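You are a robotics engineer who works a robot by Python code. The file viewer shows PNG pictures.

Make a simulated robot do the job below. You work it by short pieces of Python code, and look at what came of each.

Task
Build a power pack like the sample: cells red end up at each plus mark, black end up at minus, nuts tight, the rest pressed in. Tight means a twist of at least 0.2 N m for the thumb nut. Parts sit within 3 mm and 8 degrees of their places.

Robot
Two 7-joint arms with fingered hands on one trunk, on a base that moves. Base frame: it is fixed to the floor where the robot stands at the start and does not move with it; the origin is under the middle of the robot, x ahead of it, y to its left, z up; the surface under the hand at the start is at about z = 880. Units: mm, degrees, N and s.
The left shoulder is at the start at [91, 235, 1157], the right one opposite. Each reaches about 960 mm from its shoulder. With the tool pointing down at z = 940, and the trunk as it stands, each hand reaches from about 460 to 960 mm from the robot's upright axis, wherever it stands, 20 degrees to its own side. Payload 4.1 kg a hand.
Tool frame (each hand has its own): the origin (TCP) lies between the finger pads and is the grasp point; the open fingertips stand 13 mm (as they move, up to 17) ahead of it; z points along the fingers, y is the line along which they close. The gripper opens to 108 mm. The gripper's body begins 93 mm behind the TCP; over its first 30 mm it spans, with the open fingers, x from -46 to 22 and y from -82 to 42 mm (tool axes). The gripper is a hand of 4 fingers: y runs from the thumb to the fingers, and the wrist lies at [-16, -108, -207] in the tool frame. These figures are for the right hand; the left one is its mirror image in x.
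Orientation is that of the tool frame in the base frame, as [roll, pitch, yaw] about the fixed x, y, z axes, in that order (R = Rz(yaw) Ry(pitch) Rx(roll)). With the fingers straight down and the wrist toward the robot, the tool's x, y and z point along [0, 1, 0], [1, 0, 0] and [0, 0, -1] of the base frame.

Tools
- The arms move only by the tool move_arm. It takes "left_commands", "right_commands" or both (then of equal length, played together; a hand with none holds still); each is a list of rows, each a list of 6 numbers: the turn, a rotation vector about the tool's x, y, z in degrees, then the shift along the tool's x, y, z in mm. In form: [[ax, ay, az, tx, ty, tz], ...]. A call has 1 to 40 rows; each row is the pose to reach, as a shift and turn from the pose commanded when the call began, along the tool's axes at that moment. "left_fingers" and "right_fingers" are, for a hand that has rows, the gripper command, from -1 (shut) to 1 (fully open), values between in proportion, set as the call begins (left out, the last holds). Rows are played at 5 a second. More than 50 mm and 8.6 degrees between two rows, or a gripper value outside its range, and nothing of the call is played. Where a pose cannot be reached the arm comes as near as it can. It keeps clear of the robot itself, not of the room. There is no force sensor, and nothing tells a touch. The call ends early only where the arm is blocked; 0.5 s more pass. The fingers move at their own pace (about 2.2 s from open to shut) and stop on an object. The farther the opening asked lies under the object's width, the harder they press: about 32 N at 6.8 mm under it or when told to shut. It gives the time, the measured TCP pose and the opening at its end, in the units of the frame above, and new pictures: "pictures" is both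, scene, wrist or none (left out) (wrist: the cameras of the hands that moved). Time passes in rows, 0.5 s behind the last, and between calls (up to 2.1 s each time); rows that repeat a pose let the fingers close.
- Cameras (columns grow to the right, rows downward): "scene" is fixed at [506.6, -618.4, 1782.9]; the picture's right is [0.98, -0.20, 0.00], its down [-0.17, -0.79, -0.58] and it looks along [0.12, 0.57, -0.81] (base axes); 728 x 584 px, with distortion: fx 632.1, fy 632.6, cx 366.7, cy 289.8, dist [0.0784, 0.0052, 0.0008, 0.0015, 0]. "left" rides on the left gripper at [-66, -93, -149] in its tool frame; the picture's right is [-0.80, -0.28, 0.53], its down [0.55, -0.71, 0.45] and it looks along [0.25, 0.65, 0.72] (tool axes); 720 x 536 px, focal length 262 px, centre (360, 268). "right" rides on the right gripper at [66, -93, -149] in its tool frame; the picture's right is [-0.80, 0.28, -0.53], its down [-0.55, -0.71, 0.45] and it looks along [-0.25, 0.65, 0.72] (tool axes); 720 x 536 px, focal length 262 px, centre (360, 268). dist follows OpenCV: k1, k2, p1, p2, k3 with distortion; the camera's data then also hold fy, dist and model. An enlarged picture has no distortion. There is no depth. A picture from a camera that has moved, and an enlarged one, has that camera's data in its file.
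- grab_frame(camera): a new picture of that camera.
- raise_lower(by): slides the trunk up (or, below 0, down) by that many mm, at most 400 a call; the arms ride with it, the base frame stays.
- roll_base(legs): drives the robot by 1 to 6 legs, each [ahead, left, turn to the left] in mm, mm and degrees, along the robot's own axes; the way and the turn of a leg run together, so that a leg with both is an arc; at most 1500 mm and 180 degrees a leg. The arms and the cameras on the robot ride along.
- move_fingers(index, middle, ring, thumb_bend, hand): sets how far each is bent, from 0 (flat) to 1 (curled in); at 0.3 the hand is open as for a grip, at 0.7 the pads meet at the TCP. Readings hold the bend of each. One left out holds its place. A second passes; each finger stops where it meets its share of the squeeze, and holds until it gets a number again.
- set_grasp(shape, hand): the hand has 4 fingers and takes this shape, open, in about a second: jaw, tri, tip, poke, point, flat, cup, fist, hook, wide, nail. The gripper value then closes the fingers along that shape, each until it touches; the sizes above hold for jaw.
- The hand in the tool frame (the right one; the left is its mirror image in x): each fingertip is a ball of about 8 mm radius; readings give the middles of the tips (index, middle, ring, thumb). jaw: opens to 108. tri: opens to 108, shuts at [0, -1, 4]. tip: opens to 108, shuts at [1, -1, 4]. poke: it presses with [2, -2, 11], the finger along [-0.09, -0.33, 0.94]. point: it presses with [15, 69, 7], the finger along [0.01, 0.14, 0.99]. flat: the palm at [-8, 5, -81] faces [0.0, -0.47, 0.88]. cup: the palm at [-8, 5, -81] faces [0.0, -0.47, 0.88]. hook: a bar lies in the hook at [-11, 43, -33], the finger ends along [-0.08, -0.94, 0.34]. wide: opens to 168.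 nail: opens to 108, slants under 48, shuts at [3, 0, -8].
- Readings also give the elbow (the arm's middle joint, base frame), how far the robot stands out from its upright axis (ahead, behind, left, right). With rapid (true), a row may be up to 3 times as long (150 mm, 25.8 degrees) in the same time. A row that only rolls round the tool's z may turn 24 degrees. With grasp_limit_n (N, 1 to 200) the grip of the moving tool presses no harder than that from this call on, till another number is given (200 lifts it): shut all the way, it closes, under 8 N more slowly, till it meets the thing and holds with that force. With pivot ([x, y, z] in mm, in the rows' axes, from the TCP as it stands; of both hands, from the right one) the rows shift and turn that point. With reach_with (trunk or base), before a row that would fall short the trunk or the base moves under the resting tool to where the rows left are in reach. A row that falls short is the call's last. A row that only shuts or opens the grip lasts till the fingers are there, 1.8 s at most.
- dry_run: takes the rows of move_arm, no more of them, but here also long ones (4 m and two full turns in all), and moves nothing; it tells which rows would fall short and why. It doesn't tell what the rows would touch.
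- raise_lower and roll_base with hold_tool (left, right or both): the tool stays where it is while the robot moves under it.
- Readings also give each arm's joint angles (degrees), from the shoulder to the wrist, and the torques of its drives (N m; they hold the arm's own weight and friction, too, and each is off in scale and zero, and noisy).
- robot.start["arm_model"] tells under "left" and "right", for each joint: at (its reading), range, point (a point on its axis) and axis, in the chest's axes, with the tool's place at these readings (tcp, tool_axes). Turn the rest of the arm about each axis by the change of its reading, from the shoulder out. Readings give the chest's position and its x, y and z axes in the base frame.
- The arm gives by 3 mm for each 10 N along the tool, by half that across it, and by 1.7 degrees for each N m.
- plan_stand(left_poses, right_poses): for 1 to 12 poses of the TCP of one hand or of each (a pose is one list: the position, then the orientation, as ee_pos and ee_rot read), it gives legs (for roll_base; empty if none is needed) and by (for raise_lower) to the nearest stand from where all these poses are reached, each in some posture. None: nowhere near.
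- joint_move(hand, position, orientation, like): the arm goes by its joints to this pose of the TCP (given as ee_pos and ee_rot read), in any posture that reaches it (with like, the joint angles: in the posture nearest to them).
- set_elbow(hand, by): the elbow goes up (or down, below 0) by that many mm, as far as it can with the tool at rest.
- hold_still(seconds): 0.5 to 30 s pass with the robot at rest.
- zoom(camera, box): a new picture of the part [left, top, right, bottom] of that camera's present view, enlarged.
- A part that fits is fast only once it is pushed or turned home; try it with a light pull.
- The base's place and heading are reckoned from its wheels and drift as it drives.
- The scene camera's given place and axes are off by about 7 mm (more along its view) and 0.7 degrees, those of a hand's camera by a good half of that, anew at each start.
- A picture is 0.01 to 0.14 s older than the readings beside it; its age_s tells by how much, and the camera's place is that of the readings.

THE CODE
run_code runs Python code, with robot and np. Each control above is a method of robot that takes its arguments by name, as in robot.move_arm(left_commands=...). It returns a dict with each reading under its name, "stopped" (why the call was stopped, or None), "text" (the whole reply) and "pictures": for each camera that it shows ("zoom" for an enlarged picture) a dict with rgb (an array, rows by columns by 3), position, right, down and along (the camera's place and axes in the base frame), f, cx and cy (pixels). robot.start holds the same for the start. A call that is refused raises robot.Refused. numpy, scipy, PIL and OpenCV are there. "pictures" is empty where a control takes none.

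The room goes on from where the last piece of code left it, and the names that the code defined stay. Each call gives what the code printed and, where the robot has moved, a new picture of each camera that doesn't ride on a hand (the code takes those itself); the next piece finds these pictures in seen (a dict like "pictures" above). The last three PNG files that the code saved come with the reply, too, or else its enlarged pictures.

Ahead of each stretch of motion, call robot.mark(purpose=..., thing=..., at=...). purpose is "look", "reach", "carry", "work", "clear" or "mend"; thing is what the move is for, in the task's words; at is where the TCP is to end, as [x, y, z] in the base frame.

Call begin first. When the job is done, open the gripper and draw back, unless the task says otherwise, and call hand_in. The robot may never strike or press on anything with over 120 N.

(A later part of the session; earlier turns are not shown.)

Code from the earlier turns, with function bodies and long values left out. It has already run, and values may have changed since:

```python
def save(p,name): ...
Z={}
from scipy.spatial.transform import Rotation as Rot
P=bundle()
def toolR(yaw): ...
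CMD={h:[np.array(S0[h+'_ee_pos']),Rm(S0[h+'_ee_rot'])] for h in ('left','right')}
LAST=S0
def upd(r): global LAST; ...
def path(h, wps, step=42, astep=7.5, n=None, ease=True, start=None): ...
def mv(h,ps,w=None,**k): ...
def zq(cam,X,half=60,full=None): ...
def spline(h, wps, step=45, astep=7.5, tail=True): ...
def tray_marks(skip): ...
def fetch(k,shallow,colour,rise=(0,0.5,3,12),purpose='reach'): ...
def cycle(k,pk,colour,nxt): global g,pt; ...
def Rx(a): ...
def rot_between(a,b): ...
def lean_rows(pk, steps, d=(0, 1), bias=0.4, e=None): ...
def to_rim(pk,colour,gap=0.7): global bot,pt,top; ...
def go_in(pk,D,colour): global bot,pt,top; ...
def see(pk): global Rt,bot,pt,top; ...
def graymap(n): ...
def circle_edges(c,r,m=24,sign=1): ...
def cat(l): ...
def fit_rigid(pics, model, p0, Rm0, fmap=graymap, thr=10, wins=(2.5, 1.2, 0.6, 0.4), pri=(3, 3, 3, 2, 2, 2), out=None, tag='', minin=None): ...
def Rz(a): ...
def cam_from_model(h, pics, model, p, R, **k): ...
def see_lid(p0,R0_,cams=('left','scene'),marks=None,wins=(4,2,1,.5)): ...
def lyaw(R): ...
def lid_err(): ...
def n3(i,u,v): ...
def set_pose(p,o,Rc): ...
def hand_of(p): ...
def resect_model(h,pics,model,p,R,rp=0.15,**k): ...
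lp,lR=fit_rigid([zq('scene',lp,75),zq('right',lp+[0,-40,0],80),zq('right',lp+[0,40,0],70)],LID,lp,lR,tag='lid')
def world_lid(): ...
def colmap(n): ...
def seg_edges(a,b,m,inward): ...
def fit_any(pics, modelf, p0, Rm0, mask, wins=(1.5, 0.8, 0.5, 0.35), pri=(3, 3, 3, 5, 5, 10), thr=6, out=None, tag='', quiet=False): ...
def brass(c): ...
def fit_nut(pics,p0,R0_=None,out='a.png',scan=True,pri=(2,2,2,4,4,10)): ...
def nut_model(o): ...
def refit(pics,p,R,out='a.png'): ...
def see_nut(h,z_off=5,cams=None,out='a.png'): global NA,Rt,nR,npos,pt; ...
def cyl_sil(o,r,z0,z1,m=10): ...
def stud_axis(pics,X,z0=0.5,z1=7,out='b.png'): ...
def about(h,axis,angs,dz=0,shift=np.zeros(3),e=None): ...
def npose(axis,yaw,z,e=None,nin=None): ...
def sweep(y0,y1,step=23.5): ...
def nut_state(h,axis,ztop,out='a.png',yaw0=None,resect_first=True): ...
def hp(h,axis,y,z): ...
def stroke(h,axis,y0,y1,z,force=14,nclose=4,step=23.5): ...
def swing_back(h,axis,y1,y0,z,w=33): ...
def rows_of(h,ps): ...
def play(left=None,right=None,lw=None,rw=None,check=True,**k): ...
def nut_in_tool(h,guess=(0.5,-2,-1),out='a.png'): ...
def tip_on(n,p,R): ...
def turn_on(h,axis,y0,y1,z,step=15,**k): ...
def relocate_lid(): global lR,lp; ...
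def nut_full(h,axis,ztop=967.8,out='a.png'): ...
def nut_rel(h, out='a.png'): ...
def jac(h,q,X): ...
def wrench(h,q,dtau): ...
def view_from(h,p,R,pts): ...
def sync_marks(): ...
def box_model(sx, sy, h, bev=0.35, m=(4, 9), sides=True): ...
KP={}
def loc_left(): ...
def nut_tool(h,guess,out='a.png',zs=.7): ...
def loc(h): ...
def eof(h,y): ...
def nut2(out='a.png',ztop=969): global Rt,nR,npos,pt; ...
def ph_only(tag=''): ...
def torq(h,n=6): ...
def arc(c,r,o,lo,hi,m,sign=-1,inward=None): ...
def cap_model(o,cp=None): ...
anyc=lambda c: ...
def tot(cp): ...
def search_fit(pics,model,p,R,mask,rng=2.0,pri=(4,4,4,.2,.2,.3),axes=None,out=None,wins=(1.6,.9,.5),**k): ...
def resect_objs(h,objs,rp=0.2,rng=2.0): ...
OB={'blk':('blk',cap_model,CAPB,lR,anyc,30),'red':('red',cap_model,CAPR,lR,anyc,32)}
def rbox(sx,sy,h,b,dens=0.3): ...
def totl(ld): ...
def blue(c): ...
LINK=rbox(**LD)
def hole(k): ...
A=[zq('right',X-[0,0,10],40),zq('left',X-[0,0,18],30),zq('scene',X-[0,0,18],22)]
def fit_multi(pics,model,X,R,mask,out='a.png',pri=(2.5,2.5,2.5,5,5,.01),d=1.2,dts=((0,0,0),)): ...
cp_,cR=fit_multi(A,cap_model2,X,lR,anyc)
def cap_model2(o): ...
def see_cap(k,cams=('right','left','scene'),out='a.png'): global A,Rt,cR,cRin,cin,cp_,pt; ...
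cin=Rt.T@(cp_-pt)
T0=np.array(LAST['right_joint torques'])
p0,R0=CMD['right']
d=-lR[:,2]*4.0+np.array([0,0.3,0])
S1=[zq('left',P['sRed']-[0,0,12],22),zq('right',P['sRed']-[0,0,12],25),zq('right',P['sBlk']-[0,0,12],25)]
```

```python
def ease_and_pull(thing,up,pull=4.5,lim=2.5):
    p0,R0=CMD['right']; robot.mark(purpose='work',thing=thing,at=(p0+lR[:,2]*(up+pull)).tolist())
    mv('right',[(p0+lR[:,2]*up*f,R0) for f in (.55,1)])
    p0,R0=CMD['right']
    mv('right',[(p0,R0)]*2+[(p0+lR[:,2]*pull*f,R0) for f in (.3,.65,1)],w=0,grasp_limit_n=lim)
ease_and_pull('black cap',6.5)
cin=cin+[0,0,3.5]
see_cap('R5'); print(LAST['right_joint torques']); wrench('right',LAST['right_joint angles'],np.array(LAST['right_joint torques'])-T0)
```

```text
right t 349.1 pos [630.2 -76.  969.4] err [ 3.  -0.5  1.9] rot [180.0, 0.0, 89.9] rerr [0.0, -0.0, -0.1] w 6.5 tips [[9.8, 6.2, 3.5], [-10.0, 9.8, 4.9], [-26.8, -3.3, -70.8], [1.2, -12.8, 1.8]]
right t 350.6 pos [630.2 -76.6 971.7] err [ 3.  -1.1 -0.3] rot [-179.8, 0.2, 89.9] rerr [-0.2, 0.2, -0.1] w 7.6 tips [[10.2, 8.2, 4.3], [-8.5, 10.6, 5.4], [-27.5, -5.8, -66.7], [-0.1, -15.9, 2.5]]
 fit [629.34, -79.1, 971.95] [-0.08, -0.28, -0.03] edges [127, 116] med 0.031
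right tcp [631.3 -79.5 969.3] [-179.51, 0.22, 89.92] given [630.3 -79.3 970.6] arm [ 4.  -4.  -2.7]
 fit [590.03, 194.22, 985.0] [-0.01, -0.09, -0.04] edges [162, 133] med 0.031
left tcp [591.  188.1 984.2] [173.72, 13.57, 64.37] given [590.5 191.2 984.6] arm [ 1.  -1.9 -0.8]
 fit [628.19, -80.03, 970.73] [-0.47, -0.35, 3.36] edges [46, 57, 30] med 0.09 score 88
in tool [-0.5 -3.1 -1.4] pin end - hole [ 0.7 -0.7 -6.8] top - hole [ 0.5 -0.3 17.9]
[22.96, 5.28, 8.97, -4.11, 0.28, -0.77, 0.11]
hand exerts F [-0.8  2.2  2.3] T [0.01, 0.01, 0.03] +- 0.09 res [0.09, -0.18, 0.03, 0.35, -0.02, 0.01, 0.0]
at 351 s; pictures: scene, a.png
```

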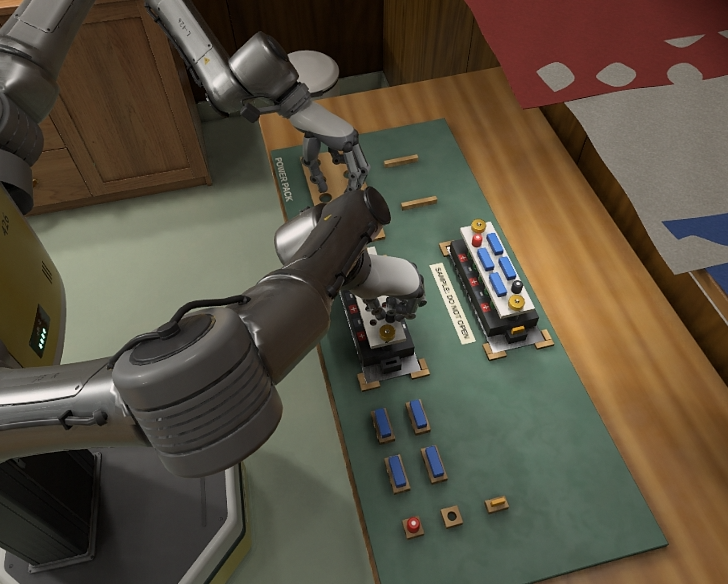

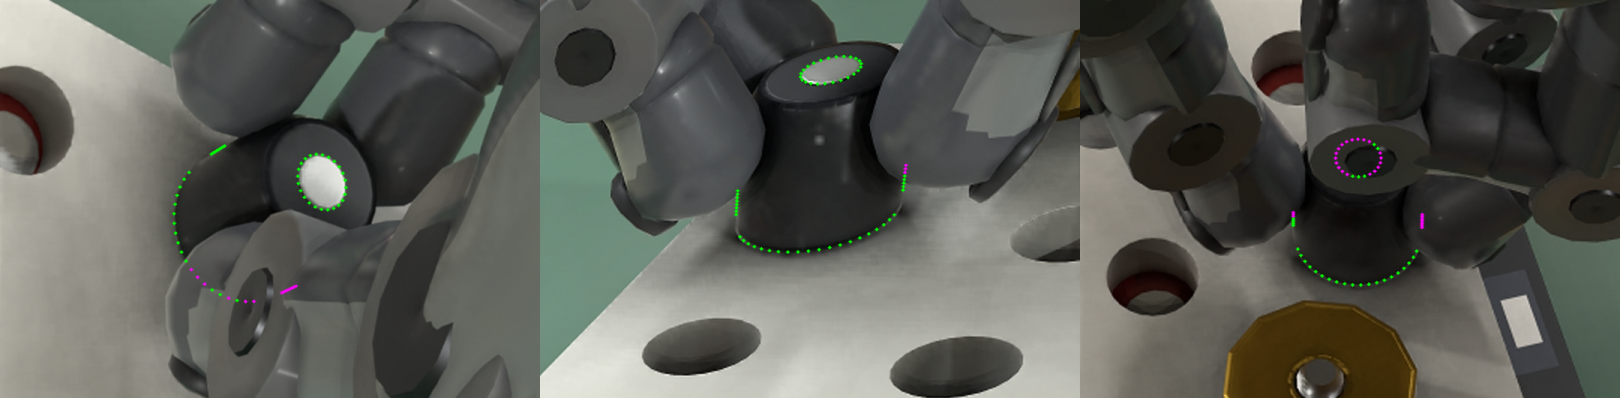

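```python
p0,R0=CMD['right']
robot.mark(purpose='clear',thing='black cap',at=(p0+[0,0,34]).tolist())
mv('right',[(p0,R0),(p0+[0,0,3],R0),(p0+[0,0,16],R0),(p0+[0,-4,34],R0)],w=30,grasp_limit_n=14)
RK=toolR(3.8); LIN=np.array([-3.0,-2.3,1.0]); eK=np.array([3.6,-3.0,-3.0])
hov=KP['k1'][0]+[0,0,22]-RK@LIN-eK
robot.mark(purpose='reach',thing='link',at=hov.tolist())
upd(robot.set_grasp(shape='tip',hand='right')); print(LAST['right_fingertips'])
p0,R0=CMD['right']
mv('right',spline('right',[(np.r_[hov[0]+6,hov[1]+40,1000],RK),(hov+[0,0,18],RK),(hov,RK)],step=30),w=28)
print(LAST['right_joint angles'],LAST['right_elbow'])
save(robot.grab_frame(camera='right')['pictures']['right'],'b.png')
```

```text
right t 353.0 pos [ 628.8  -79.4 1008.1] err [1.6 0.1 2.1] rot [-179.9, 0.1, 89.9] rerr [-0.1, 0.1, -0.1] w 28.1 tips [[10.5, 22.6, 5.4], [-8.4, 23.6, 4.4], [-27.2, -7.1, -59.7], [-0.7, -22.8, 2.7]]
[[1.0, 60.8, 3.3], [-10.8, -5.2, -48.3], [-27.2, -7.1, -59.7], [-6.5, -59.9, 2.0]]
right t 356.8 pos [ 586.  -222.6  941.1] err [ 2.8 -0.3  2.5] rot [179.9, 0.2, 93.4] rerr [-0.19, -0.11, -0.4] w 26.5 tips [[0.0, 21.2, 3.9], [-8.8, -3.5, -50.7], [-27.2, -7.1, -59.7], [-0.2, -23.6, 3.4]]
[110.5, 71.3, -113.6, 115.6, -112.8, 47.2, -104.6] [328.4, -487.8, 1316.9]
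at 357 s; pictures: scene, b.png
```

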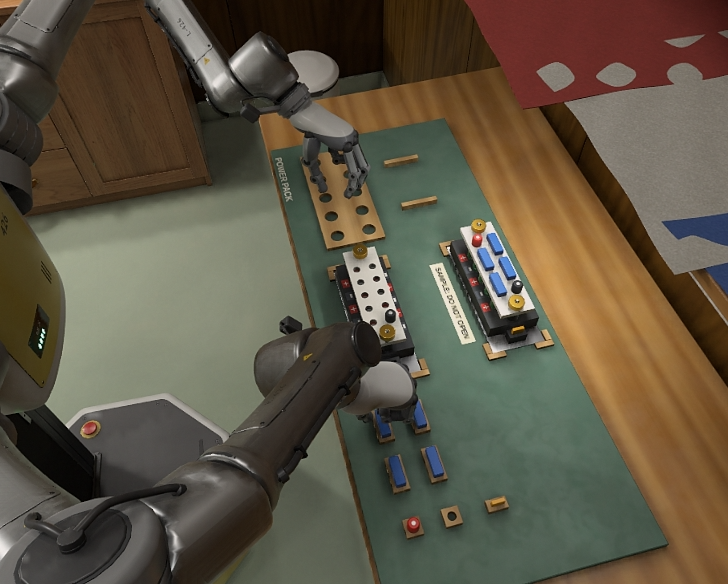

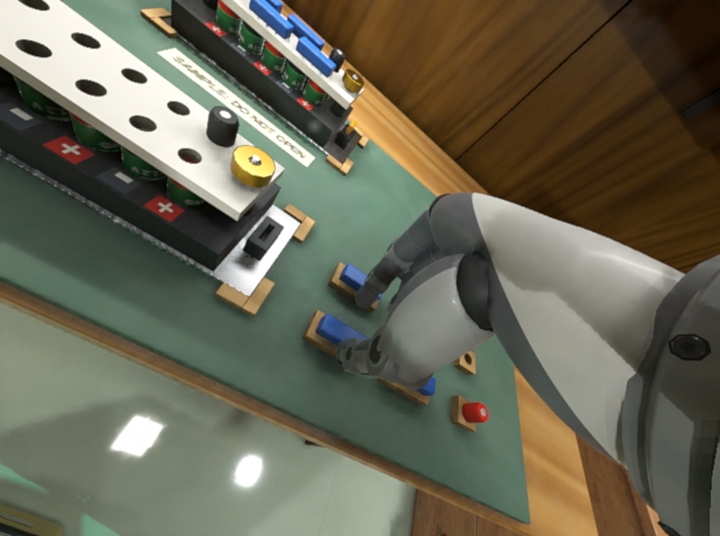

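```python
pt1,Rt1=loc('right')
OB['blk']=('blk',cap_model,cp_.copy(),lR,anyc,40)
pt,Rt=resect_objs('right',[OB[k] for k in ('blk','red','k1','k2')])
print('link in tool',Rt.T@(KP['k1'][0]-pt))
VK1={'sock':zq('right',np.array([618,-135,916.]),32)}; save(Z[VK1['sock']],'b.png')
n=zq('right',KP['k1'][0]-[0,0,5],50); m=zq('scene',KP['k1'][0]-[0,0,5],25)
r=fit_any([n,m],LINK,*KP['k1'],blue,pri=(1,1,1,.2,.2,1),wins=(1,.6,.4),out='a.png')
```

```text
fit [585.94, -226.71, 940.25] [-0.2, -0.19, -0.06] edges [101, 91] med 0.026
right tcp [ 587.7 -225.1  936.7] [179.97, 0.13, 93.49] given [ 586.8 -225.9  938.5] arm [ 4.5 -2.8 -1.9]
blk 69 [-0.1 -0.6  0.7]; red 71 [-1.1  0.5  2.3]; k1 28 [-0.7 -0.8  1.6]; k2 25 [-0.8 -0.7  1.5]; 
res [0.02, -0.0, -0.0, -0.0, -0.04, -0.03, 0.01, 0.03] right tcp [ 587.3 -225.   937.3] [179.79, 0.31, 93.41] arm [ 4.1 -2.7 -1.3]
link in tool [-3.1 -2.9 24.7]
 fit [584.41, -228.35, 913.04] [0.08, 0.25, 3.63] edges [29, 27] med 0.044 score 45
at 357 s; pictures: b.png, a.png
```

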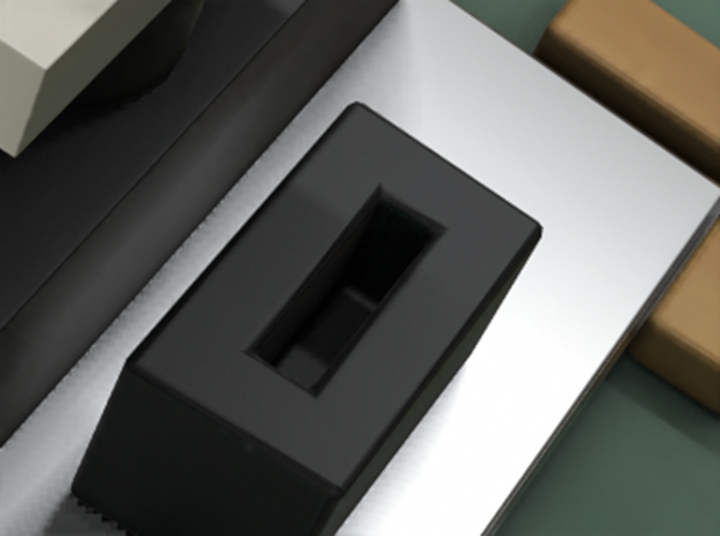

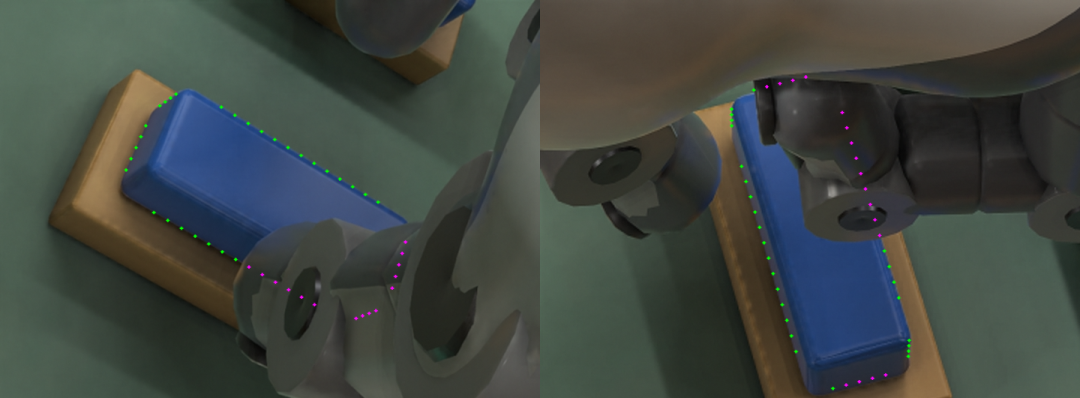

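```python
KP['k1']=(r[0],r[1]); OB['k1']=('k1',LINK,r[0],r[1],blue,65)
LIN=np.array([-3.0,-2.3,0.7])
p0,R0=CMD['right']; d=Rt@(Rt.T@(KP['k1'][0]-pt)-LIN); g=(p0+d,R0)
robot.mark(purpose='reach',thing='link',at=g[0].tolist())
mv('right',path('right',[(p0+d*[1,1,.4],R0),g],n=3))
pt,Rt=resect_objs('right',[OB[k] for k in ('blk','red','k1','k2')])
print('link in tool',Rt.T@(KP['k1'][0]-pt))
save(Z[zq('right',KP['k1'][0]-[0,0,5],50)],'a.png'); save(Z[zq('scene',KP['k1'][0]-[0,0,5],25)],'b.png')
```

```text
right t 357.9 pos [ 585.6 -222.2  916.1] err [3.2 0.3 1.1] rot [179.9, 0.2, 93.4] rerr [-0.19, -0.11, -0.4] w 26.3 tips [[0.0, 21.2, 3.9], [-8.8, -3.5, -50.7], [-27.2, -7.1, -59.7], [-0.2, -23.6, 3.4]]
blk 62 [-1.  -0.9  1.8]; red 70 [-1.9  0.7  2.7]; k1 28 [-0.8 -1.   1.2]; k2 24 [-1.7 -0.6  2.2]; 
res [-0.04, 0.04, -0.03, 0.02, 0.06, -0.03, 0.01, -0.05] right tcp [ 587.  -225.9  912.2] [179.84, 0.23, 93.44] arm [ 4.6 -3.4 -2.8]
link in tool [-2.3 -2.7 -0.8]
at 358 s; pictures: scene, a.png, b.png
```

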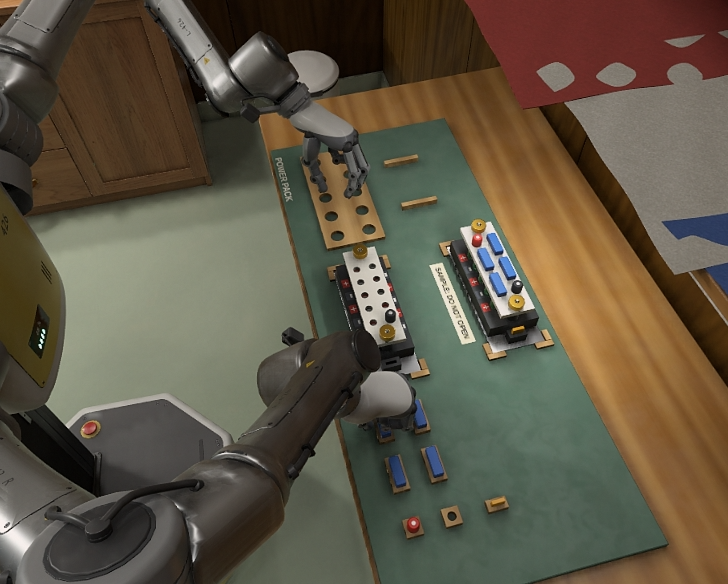

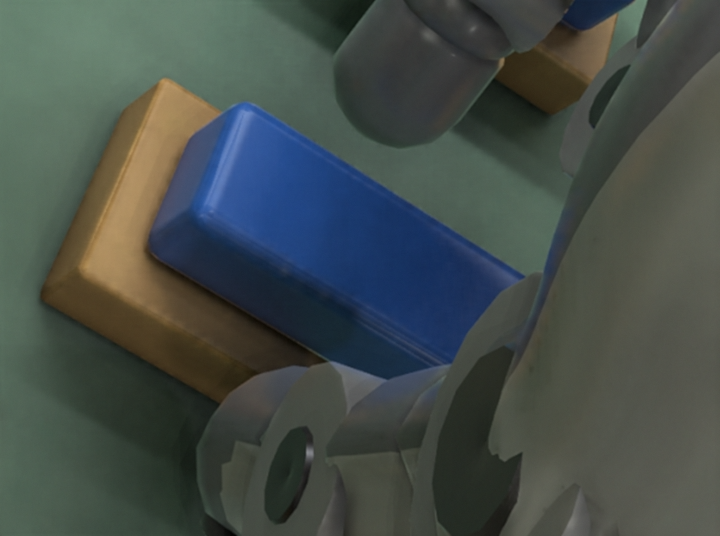

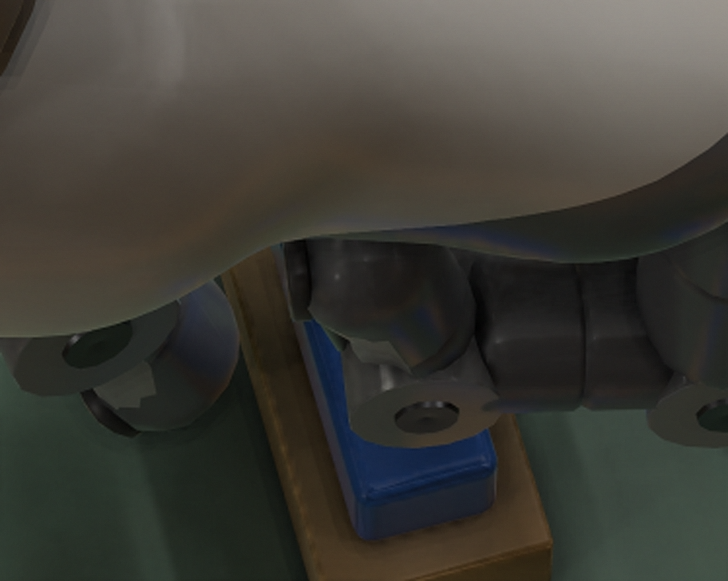

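```python
p0,R0=CMD['right']; g=(p0+Rt@np.array([0.6,0,-1.3]),R0)
robot.mark(purpose='reach',thing='link',at=g[0].tolist())
mv('right',[g]*4,w=0,grasp_limit_n=14)
pt,Rt=resect_objs('right',[OB[k] for k in ('blk','red','k2')])
n=zq('right',KP['k1'][0]-[0,0,5],50); m=zq('scene',KP['k1'][0]-[0,0,5],25)
r=fit_any([n,m],LINK,*KP['k1'],blue,pri=(1,1,1,2,2,2),wins=(1.3,.7,.4),out='a.png'); print('link in tool',Rt.T@(r[0]-pt))
```

```text
right t 359.1 pos [ 584.9 -223.4  916.4] err [ 2.5 -1.5  0.1] rot [179.9, 0.2, 93.4] rerr [-0.19, -0.11, -0.4] w 12.4 tips [[1.5, 12.7, 4.1], [-9.1, -3.3, -53.0], [-27.5, -6.9, -62.8], [0.2, -12.8, 2.6]]
blk 69 [ 0.3 -0.5  1.1]; red 70 [-1.   0.8  2.9]; k2 23 [-0.6 -0.6  1.9]; 
res [-0.03, -0.01, -0.06, 0.0, 0.1, 0.01] right tcp [ 586.9 -225.2  914.2] [179.9, 0.3, 93.39] arm [ 4.5 -3.3 -2.1]
 fit [585.24, -228.27, 913.1] [0.94, 2.01, 2.62] edges [19, 16] med 0.08 score 24
link in tool [-3.  -1.9  1.1]
at 359 s; pictures: scene, a.png
```

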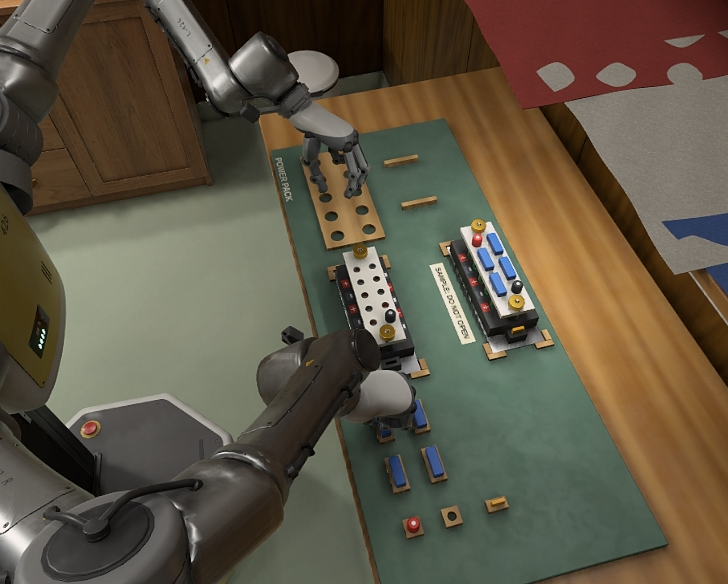

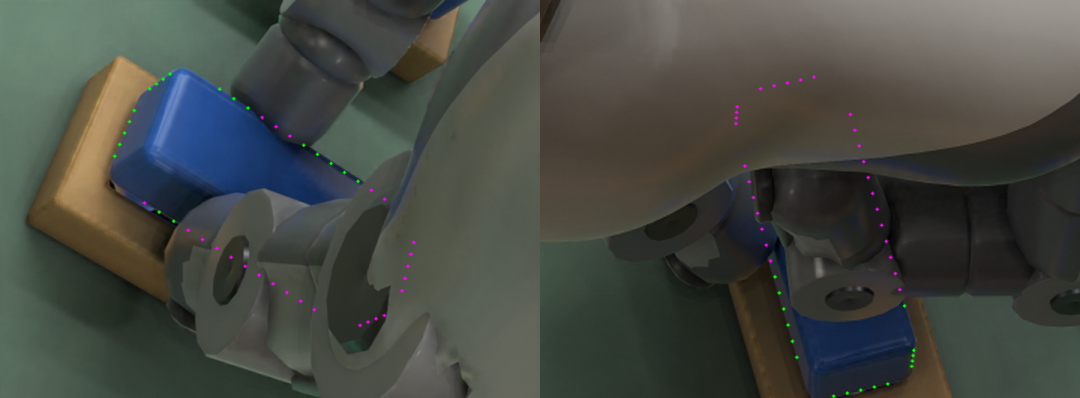

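```python
def lift_and_carry(thing,hov,Rh,ztop=1003,up=14):
    p0,R0=CMD['right']; robot.mark(purpose='carry',thing=thing,at=hov.tolist())
    rows=[(p0+[0,0,2.5],R0),(p0+[0,0,7],R0),(p0+[0,0,up],R0)]
    CMD['right'],keep=[rows[-1][0],R0],CMD['right']
    mid=np.r_[hov[0]+(p0[0]-hov[0])*.3,-165,ztop]
    wps=[(p0+[0,0,42],R0),(mid,Rh),(np.r_[hov[:2],ztop],Rh),(hov,Rh)]
    rows+=spline('right',wps); CMD['right']=keep
    mv('right',rows)
def site(k): return (hole(k[0]+k[1])+hole(k[0]+k[2]))/2
def see_link(k,cams=('right','left','scene'),out='a.png',dts=((0,0,0),),pri=(2,2,2,4,4,4)):
    global pt,Rt,kp,kR,A,kin,kRin
    pt,Rt=loc('right'); loc('left'); X=pt+Rt@kin
    A=[n for n in (zq(c,X-[0,0,{'right':6,'left':10,'scene':8}[c]],{'right':52,'left':34,'scene':26}[c]) for c in cams) if n]
    kp,kR=fit_multi(A,LINK,X,Rt@kRin,blue,out=out,pri=pri,dts=dts); kin=Rt.T@(kp-pt); kRin=Rt.T@kR
    print('in tool',kin,'top - site',lR.T@(kp-site(k)),'tilt',np.degrees(Rot.from_matrix(lR.T@kR).as_rotvec()).round(2).tolist())
    for s,hh in ((13.5,k[0]+k[1]),(-13.5,k[0]+k[2])): print('  pin',hh,lR.T@(kp+kR@[0,s,-KL]-hole(hh)))
KL=19.5
kin=Rt.T@(r[0]-pt); kRin=Rt.T@r[1]
RL=toolR(3.8); eL=np.array([3.8,-3.0,-1.5])
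lift_and_carry('link',site('L45')+[0,0,29]-RL@kin-eL,RL)
see_link('L45',dts=((0,0,0),(3,0,0),(-3,0,0),(0,3,0),(0,0,-3)))
save(Z[A[1]],'b.png')
```

```text
right t 362.3 pos [600.1 -62.3 982.2] err [ 2.4 -0.7 -2.4] rot [179.8, -0.2, 93.8] rerr [0.21, -0.19, -0.0] w 11.1 tips [[1.0, 11.1, 4.1], [-9.1, -2.0, -63.5], [-27.7, -4.8, -71.0], [0.2, -12.8, 2.6]]
 fit [602.19, -66.44, 984.01] [-0.03, -0.18, 0.07] edges [150, 106] med 0.034
right tcp [600.9 -65.1 981.2] [-179.93, -0.19, 93.89] given [601.6 -65.8 982.6] arm [ 3.2 -3.5 -3.3]
 fit [589.75, 194.55, 984.65] [-0.04, -0.1, -0.02] edges [165, 127] med 0.031
left tcp [590.9 188.7 984.2] [173.73, 13.57, 64.36] given [590.3 191.6 984.4] arm [ 0.9 -1.3 -0.8]
 fit [598.85, -67.91, 981.14] [1.59, 2.32, 4.18] edges [19, 28, 26] med 0.047 score 61
in tool [-2.7 -2.3  0.1] top - site [-1.1  0.1 28.2] tilt [1.16, 2.17, 0.74]
  pin L4 [-2.   0.5  8.9]
  pin L5 [-1.7  0.5  8.4]
at 362 s; pictures: scene, a.png, b.png
```

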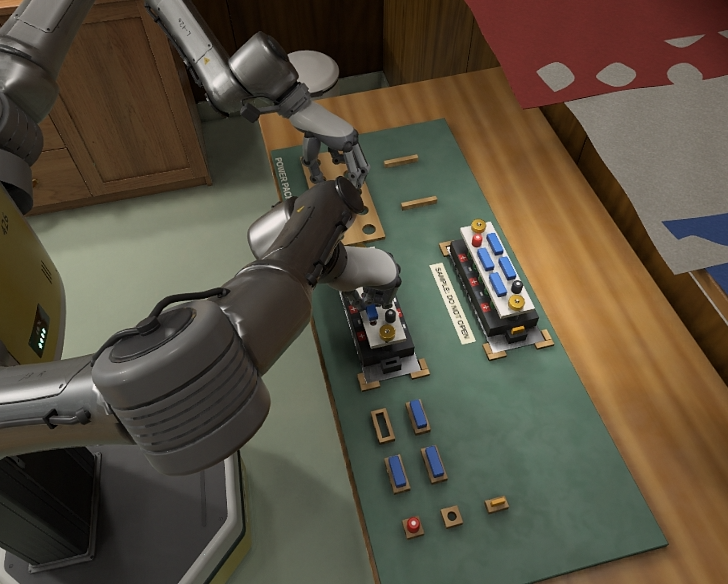

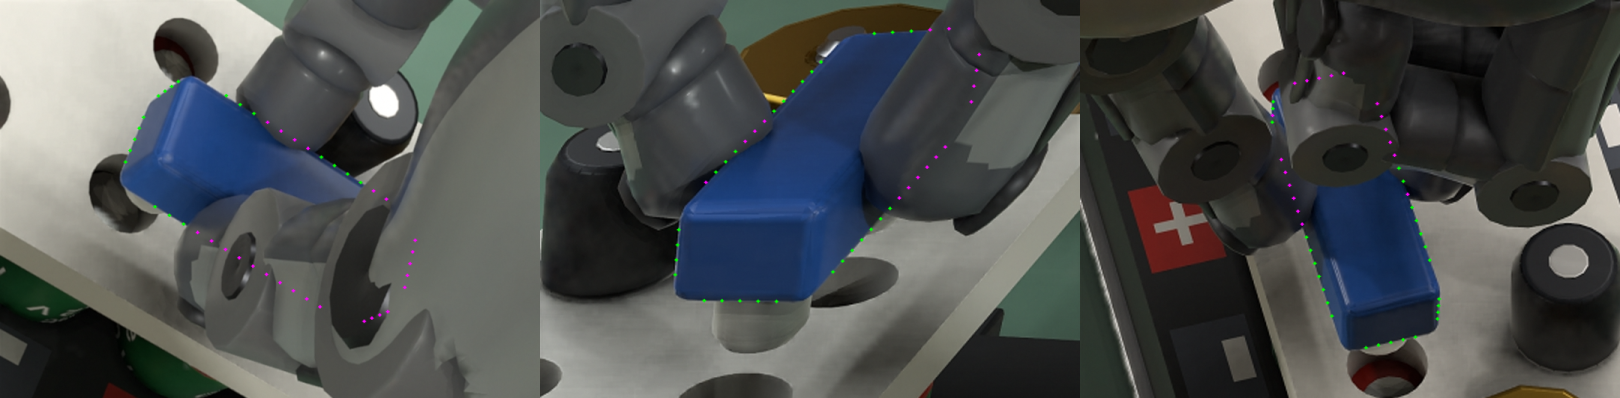

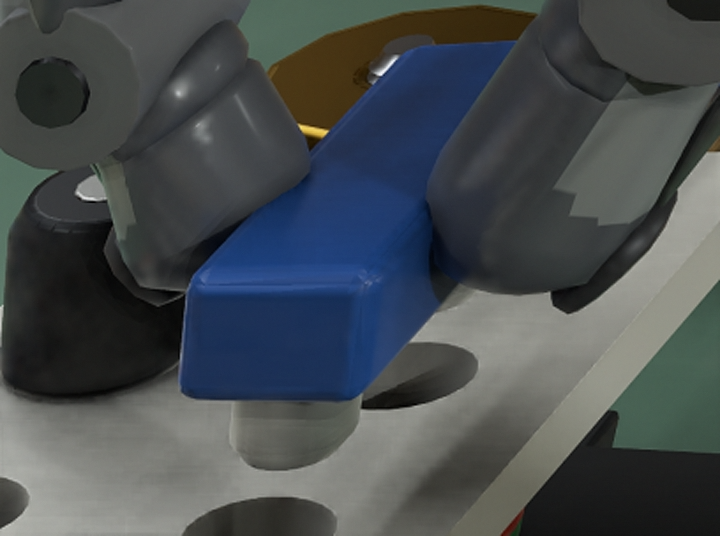

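```python
def goal_for(p,R,ptar,Rtar,gain=1.0):
    Q=Rot.from_rotvec(gain*Rot.from_matrix(Rtar@R.T).as_rotvec()).as_matrix(); p0,R0=CMD['right']
    return (p0+(ptar+Q@(pt-p))-pt,Q@R0)
g=goal_for(kp,kR,site('L45')+lR[:,2]*(KL+2.6),lR)
robot.mark(purpose='carry',thing='link',at=g[0].tolist())
mv('right',path('right',[g],n=3))
see_link('L45')
```

```text
right t 363.4 pos [601.3 -64.  978.7] err [ 2.4 -2.4  0.1] rot [177.6, 1.2, 92.9] rerr [-0.03, -0.24, -0.12] w 11.1 tips [[0.8, 13.6, 4.1], [-9.1, -2.0, -63.5], [-27.7, -4.8, -71.0], [0.2, -12.8, 2.6]]
 fit [602.21, -70.52, 978.53] [-0.22, -0.15, -0.03] edges [144, 104] med 0.027
right tcp [602.7 -66.5 976.8] [177.77, 1.13, 92.98] given [602.4 -68.5 977.7] arm [ 3.8 -4.8 -1.7]
 fit [589.85, 194.51, 984.64] [-0.04, -0.08, -0.04] edges [164, 122] med 0.034
left tcp [590.8 188.5 984.2] [173.71, 13.56, 64.37] given [590.3 191.5 984.4] arm [ 0.8 -1.5 -0.8]
 fit [600.68, -69.21, 976.79] [0.17, 0.59, 3.2] edges [19, 30, 22] med 0.047 score 59
in tool [-2.6 -2.1  0. ] top - site [ 0.6 -1.3 23.8] tilt [-0.25, 0.43, -0.2]
  pin L4 [ 0.5 -1.4  4.3]
  pin L5 [ 0.4 -1.4  4.4]
at 363 s; pictures: scene, a.png
```

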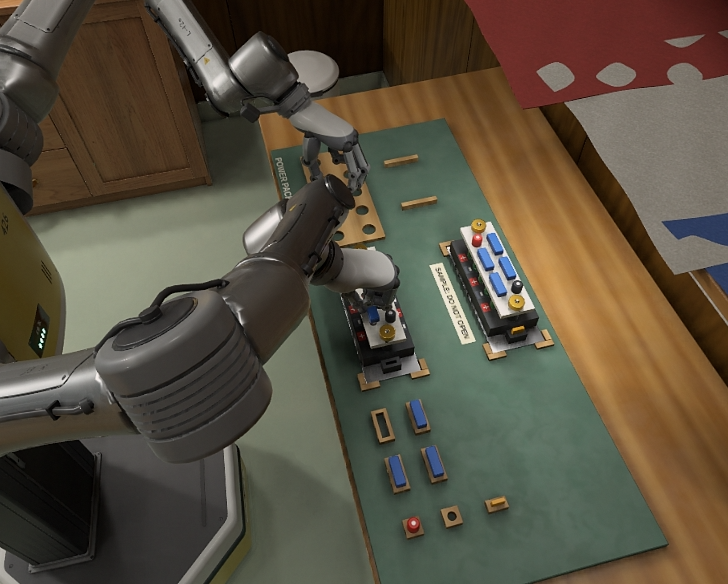

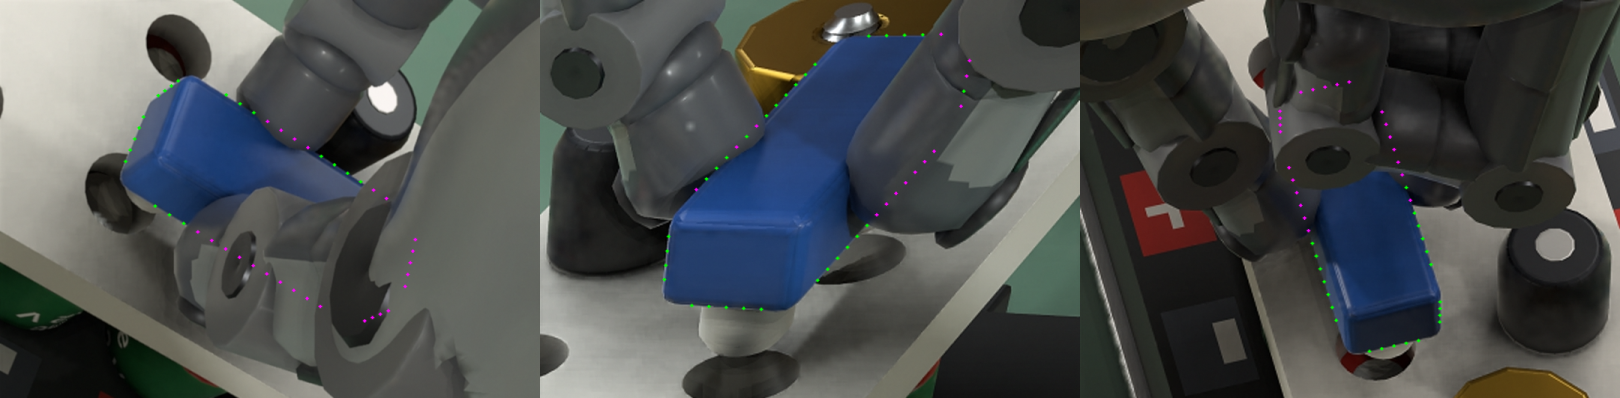

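```python
p0,R0=CMD['right']; d=site('L45')+lR[:,2]*(KL-3)-kp+np.array([0,-0.3,0])
robot.mark(purpose='carry',thing='link',at=(p0+d).tolist())
mv('right',[(p0+d*[1,1,.2],R0),(p0+d*[1,1,.6],R0),(p0+d,R0)])
see_link('L45'); T0=np.array(LAST['right_joint torques']); print(T0)
```

```text
right t 364.5 pos [600.3 -61.6 972.5] err [ 2.2 -1.   1.3] rot [177.7, 1.2, 93.0] rerr [-0.03, -0.14, -0.02] w 10.2 tips [[0.8, 13.6, 4.1], [-9.1, -2.0, -63.5], [-27.7, -4.8, -71.0], [0.2, -12.8, 2.6]]
 fit [599.64, -66.06, 969.8] [-0.12, -0.09, -0.1] edges [146, 92] med 0.031
right tcp [601.4 -64.  970.1] [177.85, 1.16, 93.0] given [600.5 -65.1 969.9] arm [ 3.3 -3.4 -1.1]
 fit [589.95, 194.42, 984.53] [-0.05, -0.14, -0.03] edges [161, 96] med 0.032
left tcp [590.9 188.8 984.3] [173.78, 13.58, 64.38] given [590.4 191.6 984.4] arm [ 0.9 -1.2 -0.7]
 fit [599.32, -66.82, 970.03] [0.25, 0.29, 3.49] edges [19, 29, 23] med 0.039 score 60
in tool [-2.7 -2.2  0.1] top - site [-0.5  1.1 17. ] tilt [-0.17, 0.13, 0.09]
  pin L4 [-0.6  1.  -2.5]
  pin L5 [-0.6  1.  -2.4]
[20.9  6.3  7.1 -3.8 -0.1 -0.1  0. ]
at 365 s; pictures: scene, a.png
```

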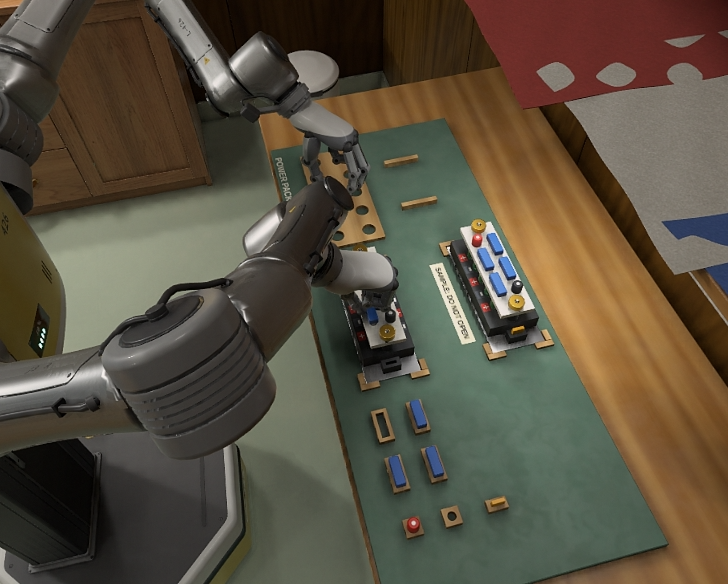

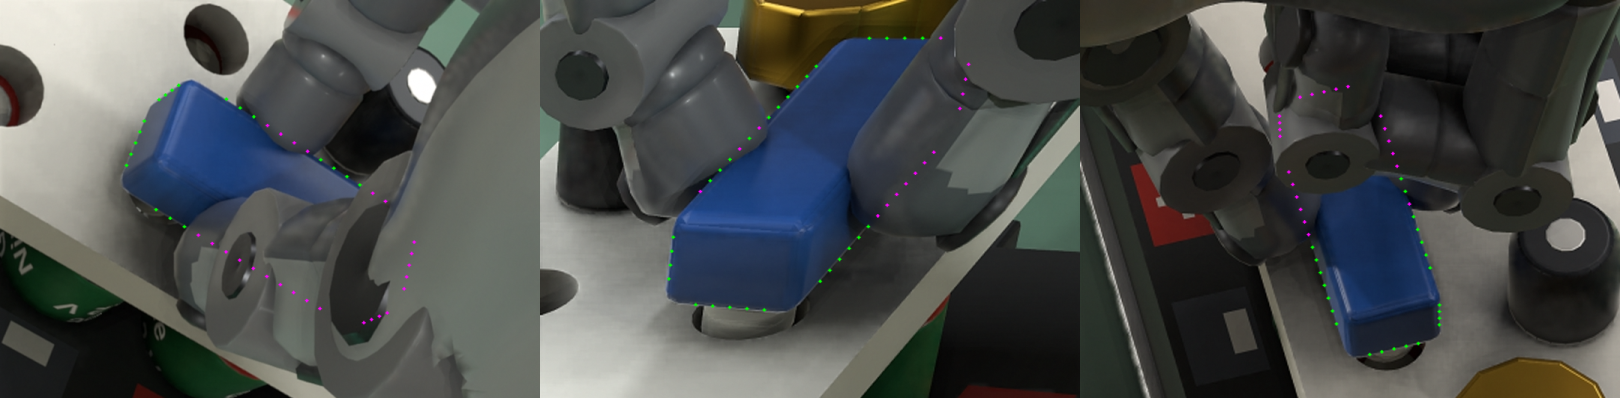

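```python
p0,R0=CMD['right']; d=-lR[:,2]*10.3+lR@np.array([0.4,-0.7,0])
robot.mark(purpose='work',thing='link',at=(p0+d).tolist())
mv('right',[(p0+d*[min(1,2*f),min(1,2*f),f],R0) for f in (.15,.4,.6,.8,1)],w=0,grasp_limit_n=28)
kin=kin+[0,0,-1]
see_link('L45'); wrench('right',LAST['right_joint angles'],np.array(LAST['right_joint torques'])-T0); save(Z[A[1]],'b.png')
```

```text
right t 366.0 pos [600.5 -62.5 966.2] err [ 2.  -1.3  5.3] rot [177.5, 1.1, 93.0] rerr [0.08, -0.33, -0.01] w 9.3 tips [[0.5, 11.5, 3.8], [-9.3, -2.4, -63.8], [-27.7, -4.8, -71.0], [-0.2, -12.5, 3.4]]
 fit [602.86, -67.31, 966.21] [-0.11, -0.09, -0.07] edges [145, 88] med 0.032
right tcp [602.3 -65.4 964.8] [177.68, 1.14, 93.01] given [602.6 -66.4 965.5] arm [ 3.8 -4.3  3.9]
 fit [589.45, 192.77, 985.16] [-0.08, -0.15, -0.16] edges [156, 87] med 0.032
left tcp [590.2 188.  984.5] [173.74, 13.56, 64.36] given [589.8 190.4 984.8] arm [ 0.2 -2.  -0.5]
 fit [600.36, -68.33, 965.53] [0.11, 0.52, 3.61] edges [18, 26, 24] med 0.042 score 58
in tool [-2.8 -2.1 -0.7] top - site [ 0.4 -0.5 12.5] tilt [-0.31, 0.36, 0.21]
  pin L4 [ 0.2 -0.6 -7. ]
  pin L5 [ 0.3 -0.6 -6.9]
hand exerts F [  3.    3.8 -11.1] T [-0.0, 0.01, 0.04] +- 0.1 res [0.05, 0.06, 0.01, 0.44, -0.02, 0.0, 0.0]
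at 366 s; pictures: scene, a.png, b.png
```

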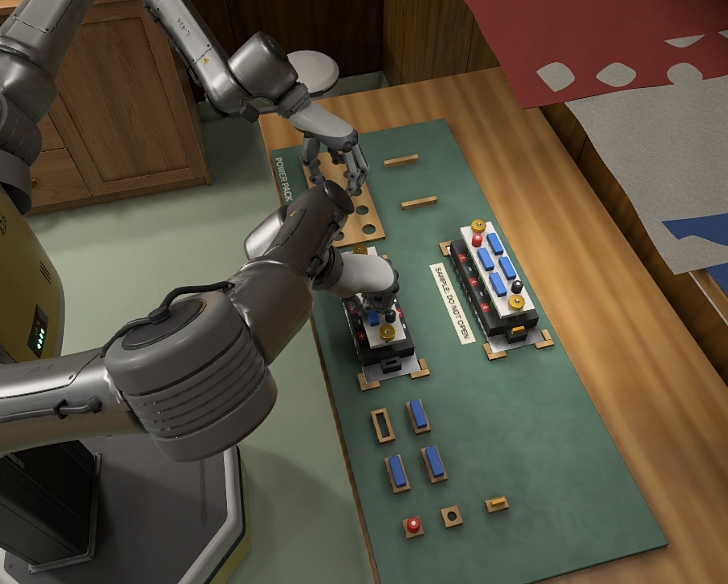

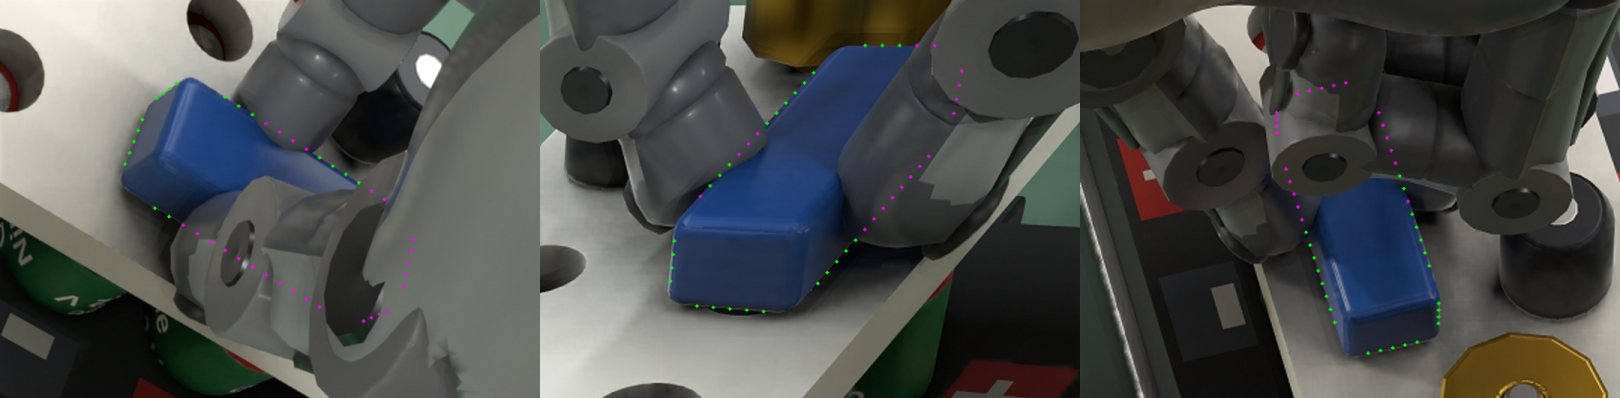

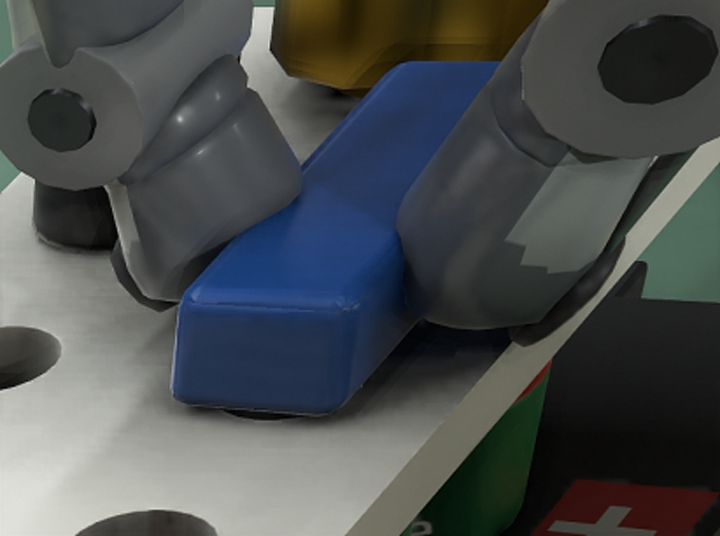

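```python
ease_and_pull('link',4.8,pull=5.0)
kin=kin+[0,0,3]
see_link('L45'); wrench('right',LAST['right_joint angles'],np.array(LAST['right_joint torques'])-T0); save(Z[A[1]],'b.png')
```

```text
right t 366.9 pos [600.6 -62.1 968.1] err [ 2.1 -0.9  2.4] rot [177.5, 1.2, 92.9] rerr [-0.02, -0.34, -0.11] w 9.0 tips [[0.5, 11.5, 3.8], [-9.3, -2.4, -63.8], [-27.7, -4.8, -71.0], [-0.2, -12.5, 3.4]]
right t 368.4 pos [602.  -61.1 970.6] err [ 3.4  0.2 -0.1] rot [177.7, 1.1, 92.9] rerr [0.07, -0.13, -0.12] w 8.4 tips [[1.1, 12.9, 5.3], [-9.0, -3.3, -58.6], [-27.0, -6.1, -66.7], [-0.3, -14.3, 4.0]]
 fit [603.91, -66.91, 969.04] [-0.18, -0.11, -0.02] edges [145, 88] med 0.032
right tcp [603.1 -64.5 967.9] [177.85, 1.16, 93.0] given [603.5 -65.7 968.5] arm [ 4.5 -3.3 -2.9]
 fit [592.48, 193.68, 982.89] [-0.1, -0.18, -0.15] edges [161, 84] med 0.032
left tcp [591.  188.5 984.4] [173.76, 13.58, 64.37] given [591.7 191.1 983.6] arm [ 1.  -1.5 -0.6]
 fit [600.33, -68.33, 965.56] [0.29, 0.31, 3.61] edges [22, 31, 27] med 0.04 score 68
in tool [-3.6 -3.   2.3] top - site [ 0.4 -0.5 12.6] tilt [-0.13, 0.15, 0.21]
  pin L4 [ 0.3 -0.6 -7. ]
  pin L5 [ 0.4 -0.6 -6.9]
hand exerts F [0.2 1.2 2.3] T [-0.02, 0.0, 0.03] +- 0.1 res [-0.07, 0.51, -0.04, 0.39, -0.01, -0.02, 0.0]
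at 368 s; pictures: scene, a.png, b.png
```

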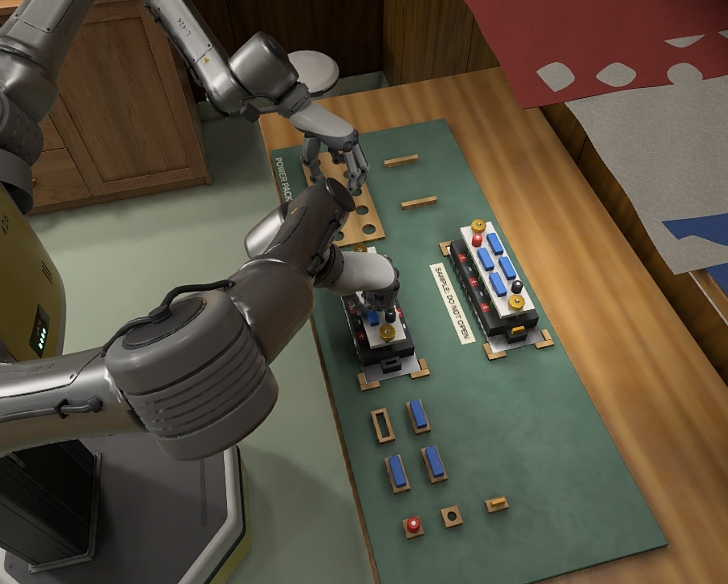

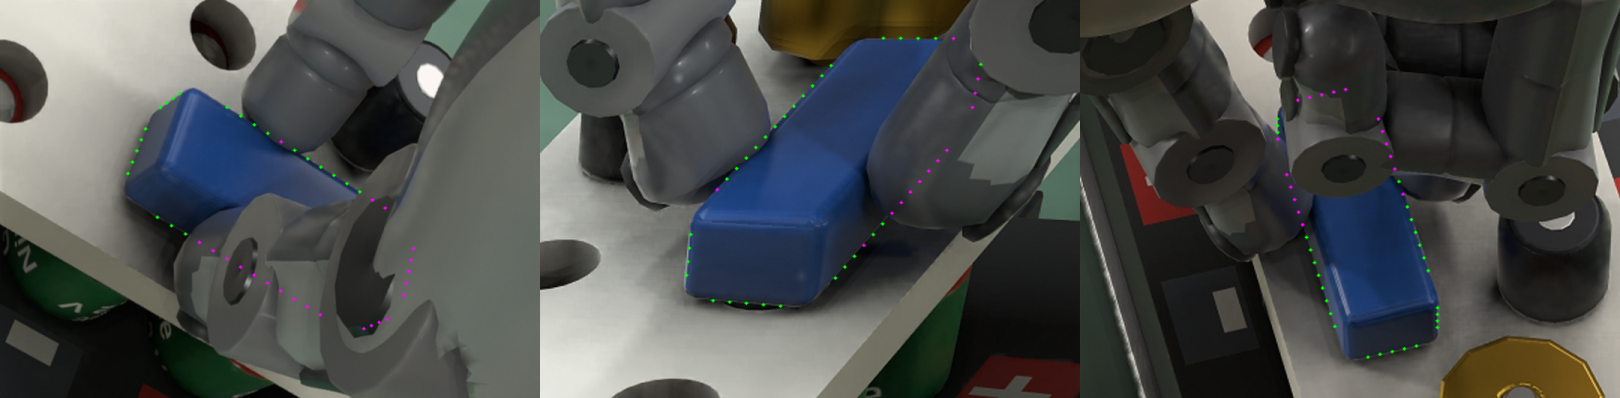

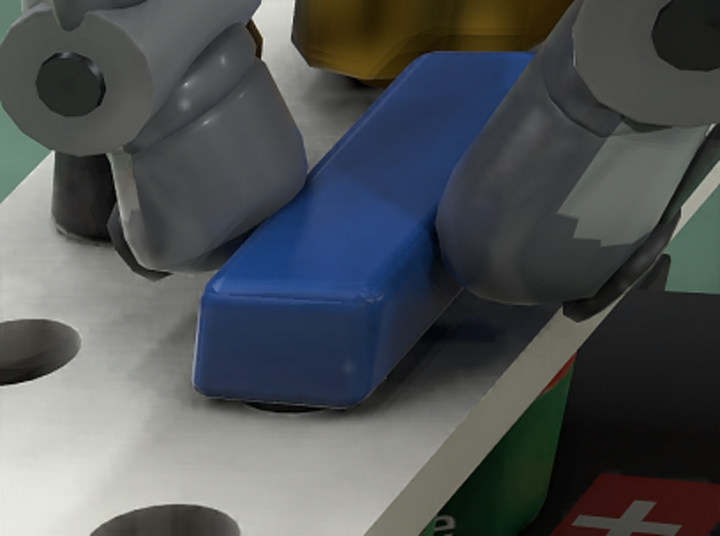

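```python
BIAS=lR@np.array([0.4,-0.45,0])
PL45=(kp.copy(),kR.copy())
RK=Rot.from_rotvec(np.radians([0,-2,0])).as_matrix()@toolR(3.4); LIN=np.array([-3.0,-2.0,0.7]); eK=np.array([4.2,-3.0,-2.2])
def go_pick(thing,X,Rh,inn,e,w=28,ztop=1000):
    p0,R0=CMD['right']; hov=X+[0,0,20]-Rh@inn-e
    robot.mark(purpose='clear',thing=LASTTHING,at=(p0+[0,0,22]).tolist())
    mv('right',[(p0+[0,0,3],R0),(p0+[0,0,11],R0),(p0+[0,0,22],R0)],w=22,grasp_limit_n=14)
    robot.mark(purpose='reach',thing=thing,at=hov.tolist())
    mv('right',spline('right',[(np.r_[p0[:2]+[0,-25],ztop+3],Rh),(np.r_[hov[0]+(p0[0]-hov[0])*.3,-170,ztop-6],Rh),(hov+[0,0,20],Rh),(hov,Rh)]),w=w)
LASTTHING='link'
go_pick('link',KP['k2'][0],RK,LIN,eK)
pt,Rt=resect_objs('right',[OB[k] for k in ('blk','red','k2','k3')])
n=zq('right',KP['k2'][0]-[0,0,5],50); m=zq('scene',KP['k2'][0]-[0,0,5],25)
r=fit_any([n,m],LINK,*KP['k2'],blue,pri=(.7,.7,.5,.2,.2,1),wins=(1,.6,.4),out='a.png'); print('link in tool',Rt.T@(r[0]-pt))
save(robot.grab_frame(camera='right')['pictures']['right'],'b.png')
```

```text
right t 369.5 pos [601.9 -61.  994.2] err [3.3 0.3 1.5] rot [177.6, 1.3, 93.0] rerr [-0.13, -0.24, -0.02] w 18.1 tips [[0.0, 19.0, 5.6], [-9.4, -2.6, -56.4], [-27.6, -7.7, -60.9], [-1.2, -19.7, 3.4]]
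right t 372.0 pos [ 639.  -217.8  935.7] err [1.8 1.1 0. ] rot [177.8, 0.2, 93.4] rerr [-0.07, -0.21, 0.0] w 24.8 tips [[0.0, 22.3, 5.0], [-9.3, -4.2, -50.7], [-26.9, -8.5, -61.0], [-1.1, -22.5, 3.4]]
blk 55 [-0.  -1.1  1.2]; red 67 [-1.  -0.   2.5]; k2 27 [-0.2 -1.4  1. ]; k3 42 [-0.4 -1.9  0.9]; 
res [-0.05, 0.02, -0.01, 0.03, 0.11, 0.05, -0.04, -0.11] right tcp [ 640.3 -220.7  933.7] [177.78, 0.17, 93.31] arm [ 3.  -1.7 -2. ]
 fit [639.43, -224.93, 912.98] [0.11, 0.08, 3.52] edges [28, 26] med 0.061 score 42
link in tool [-4.2 -1.9 20.7]
at 372 s; pictures: scene, a.png, b.png
```

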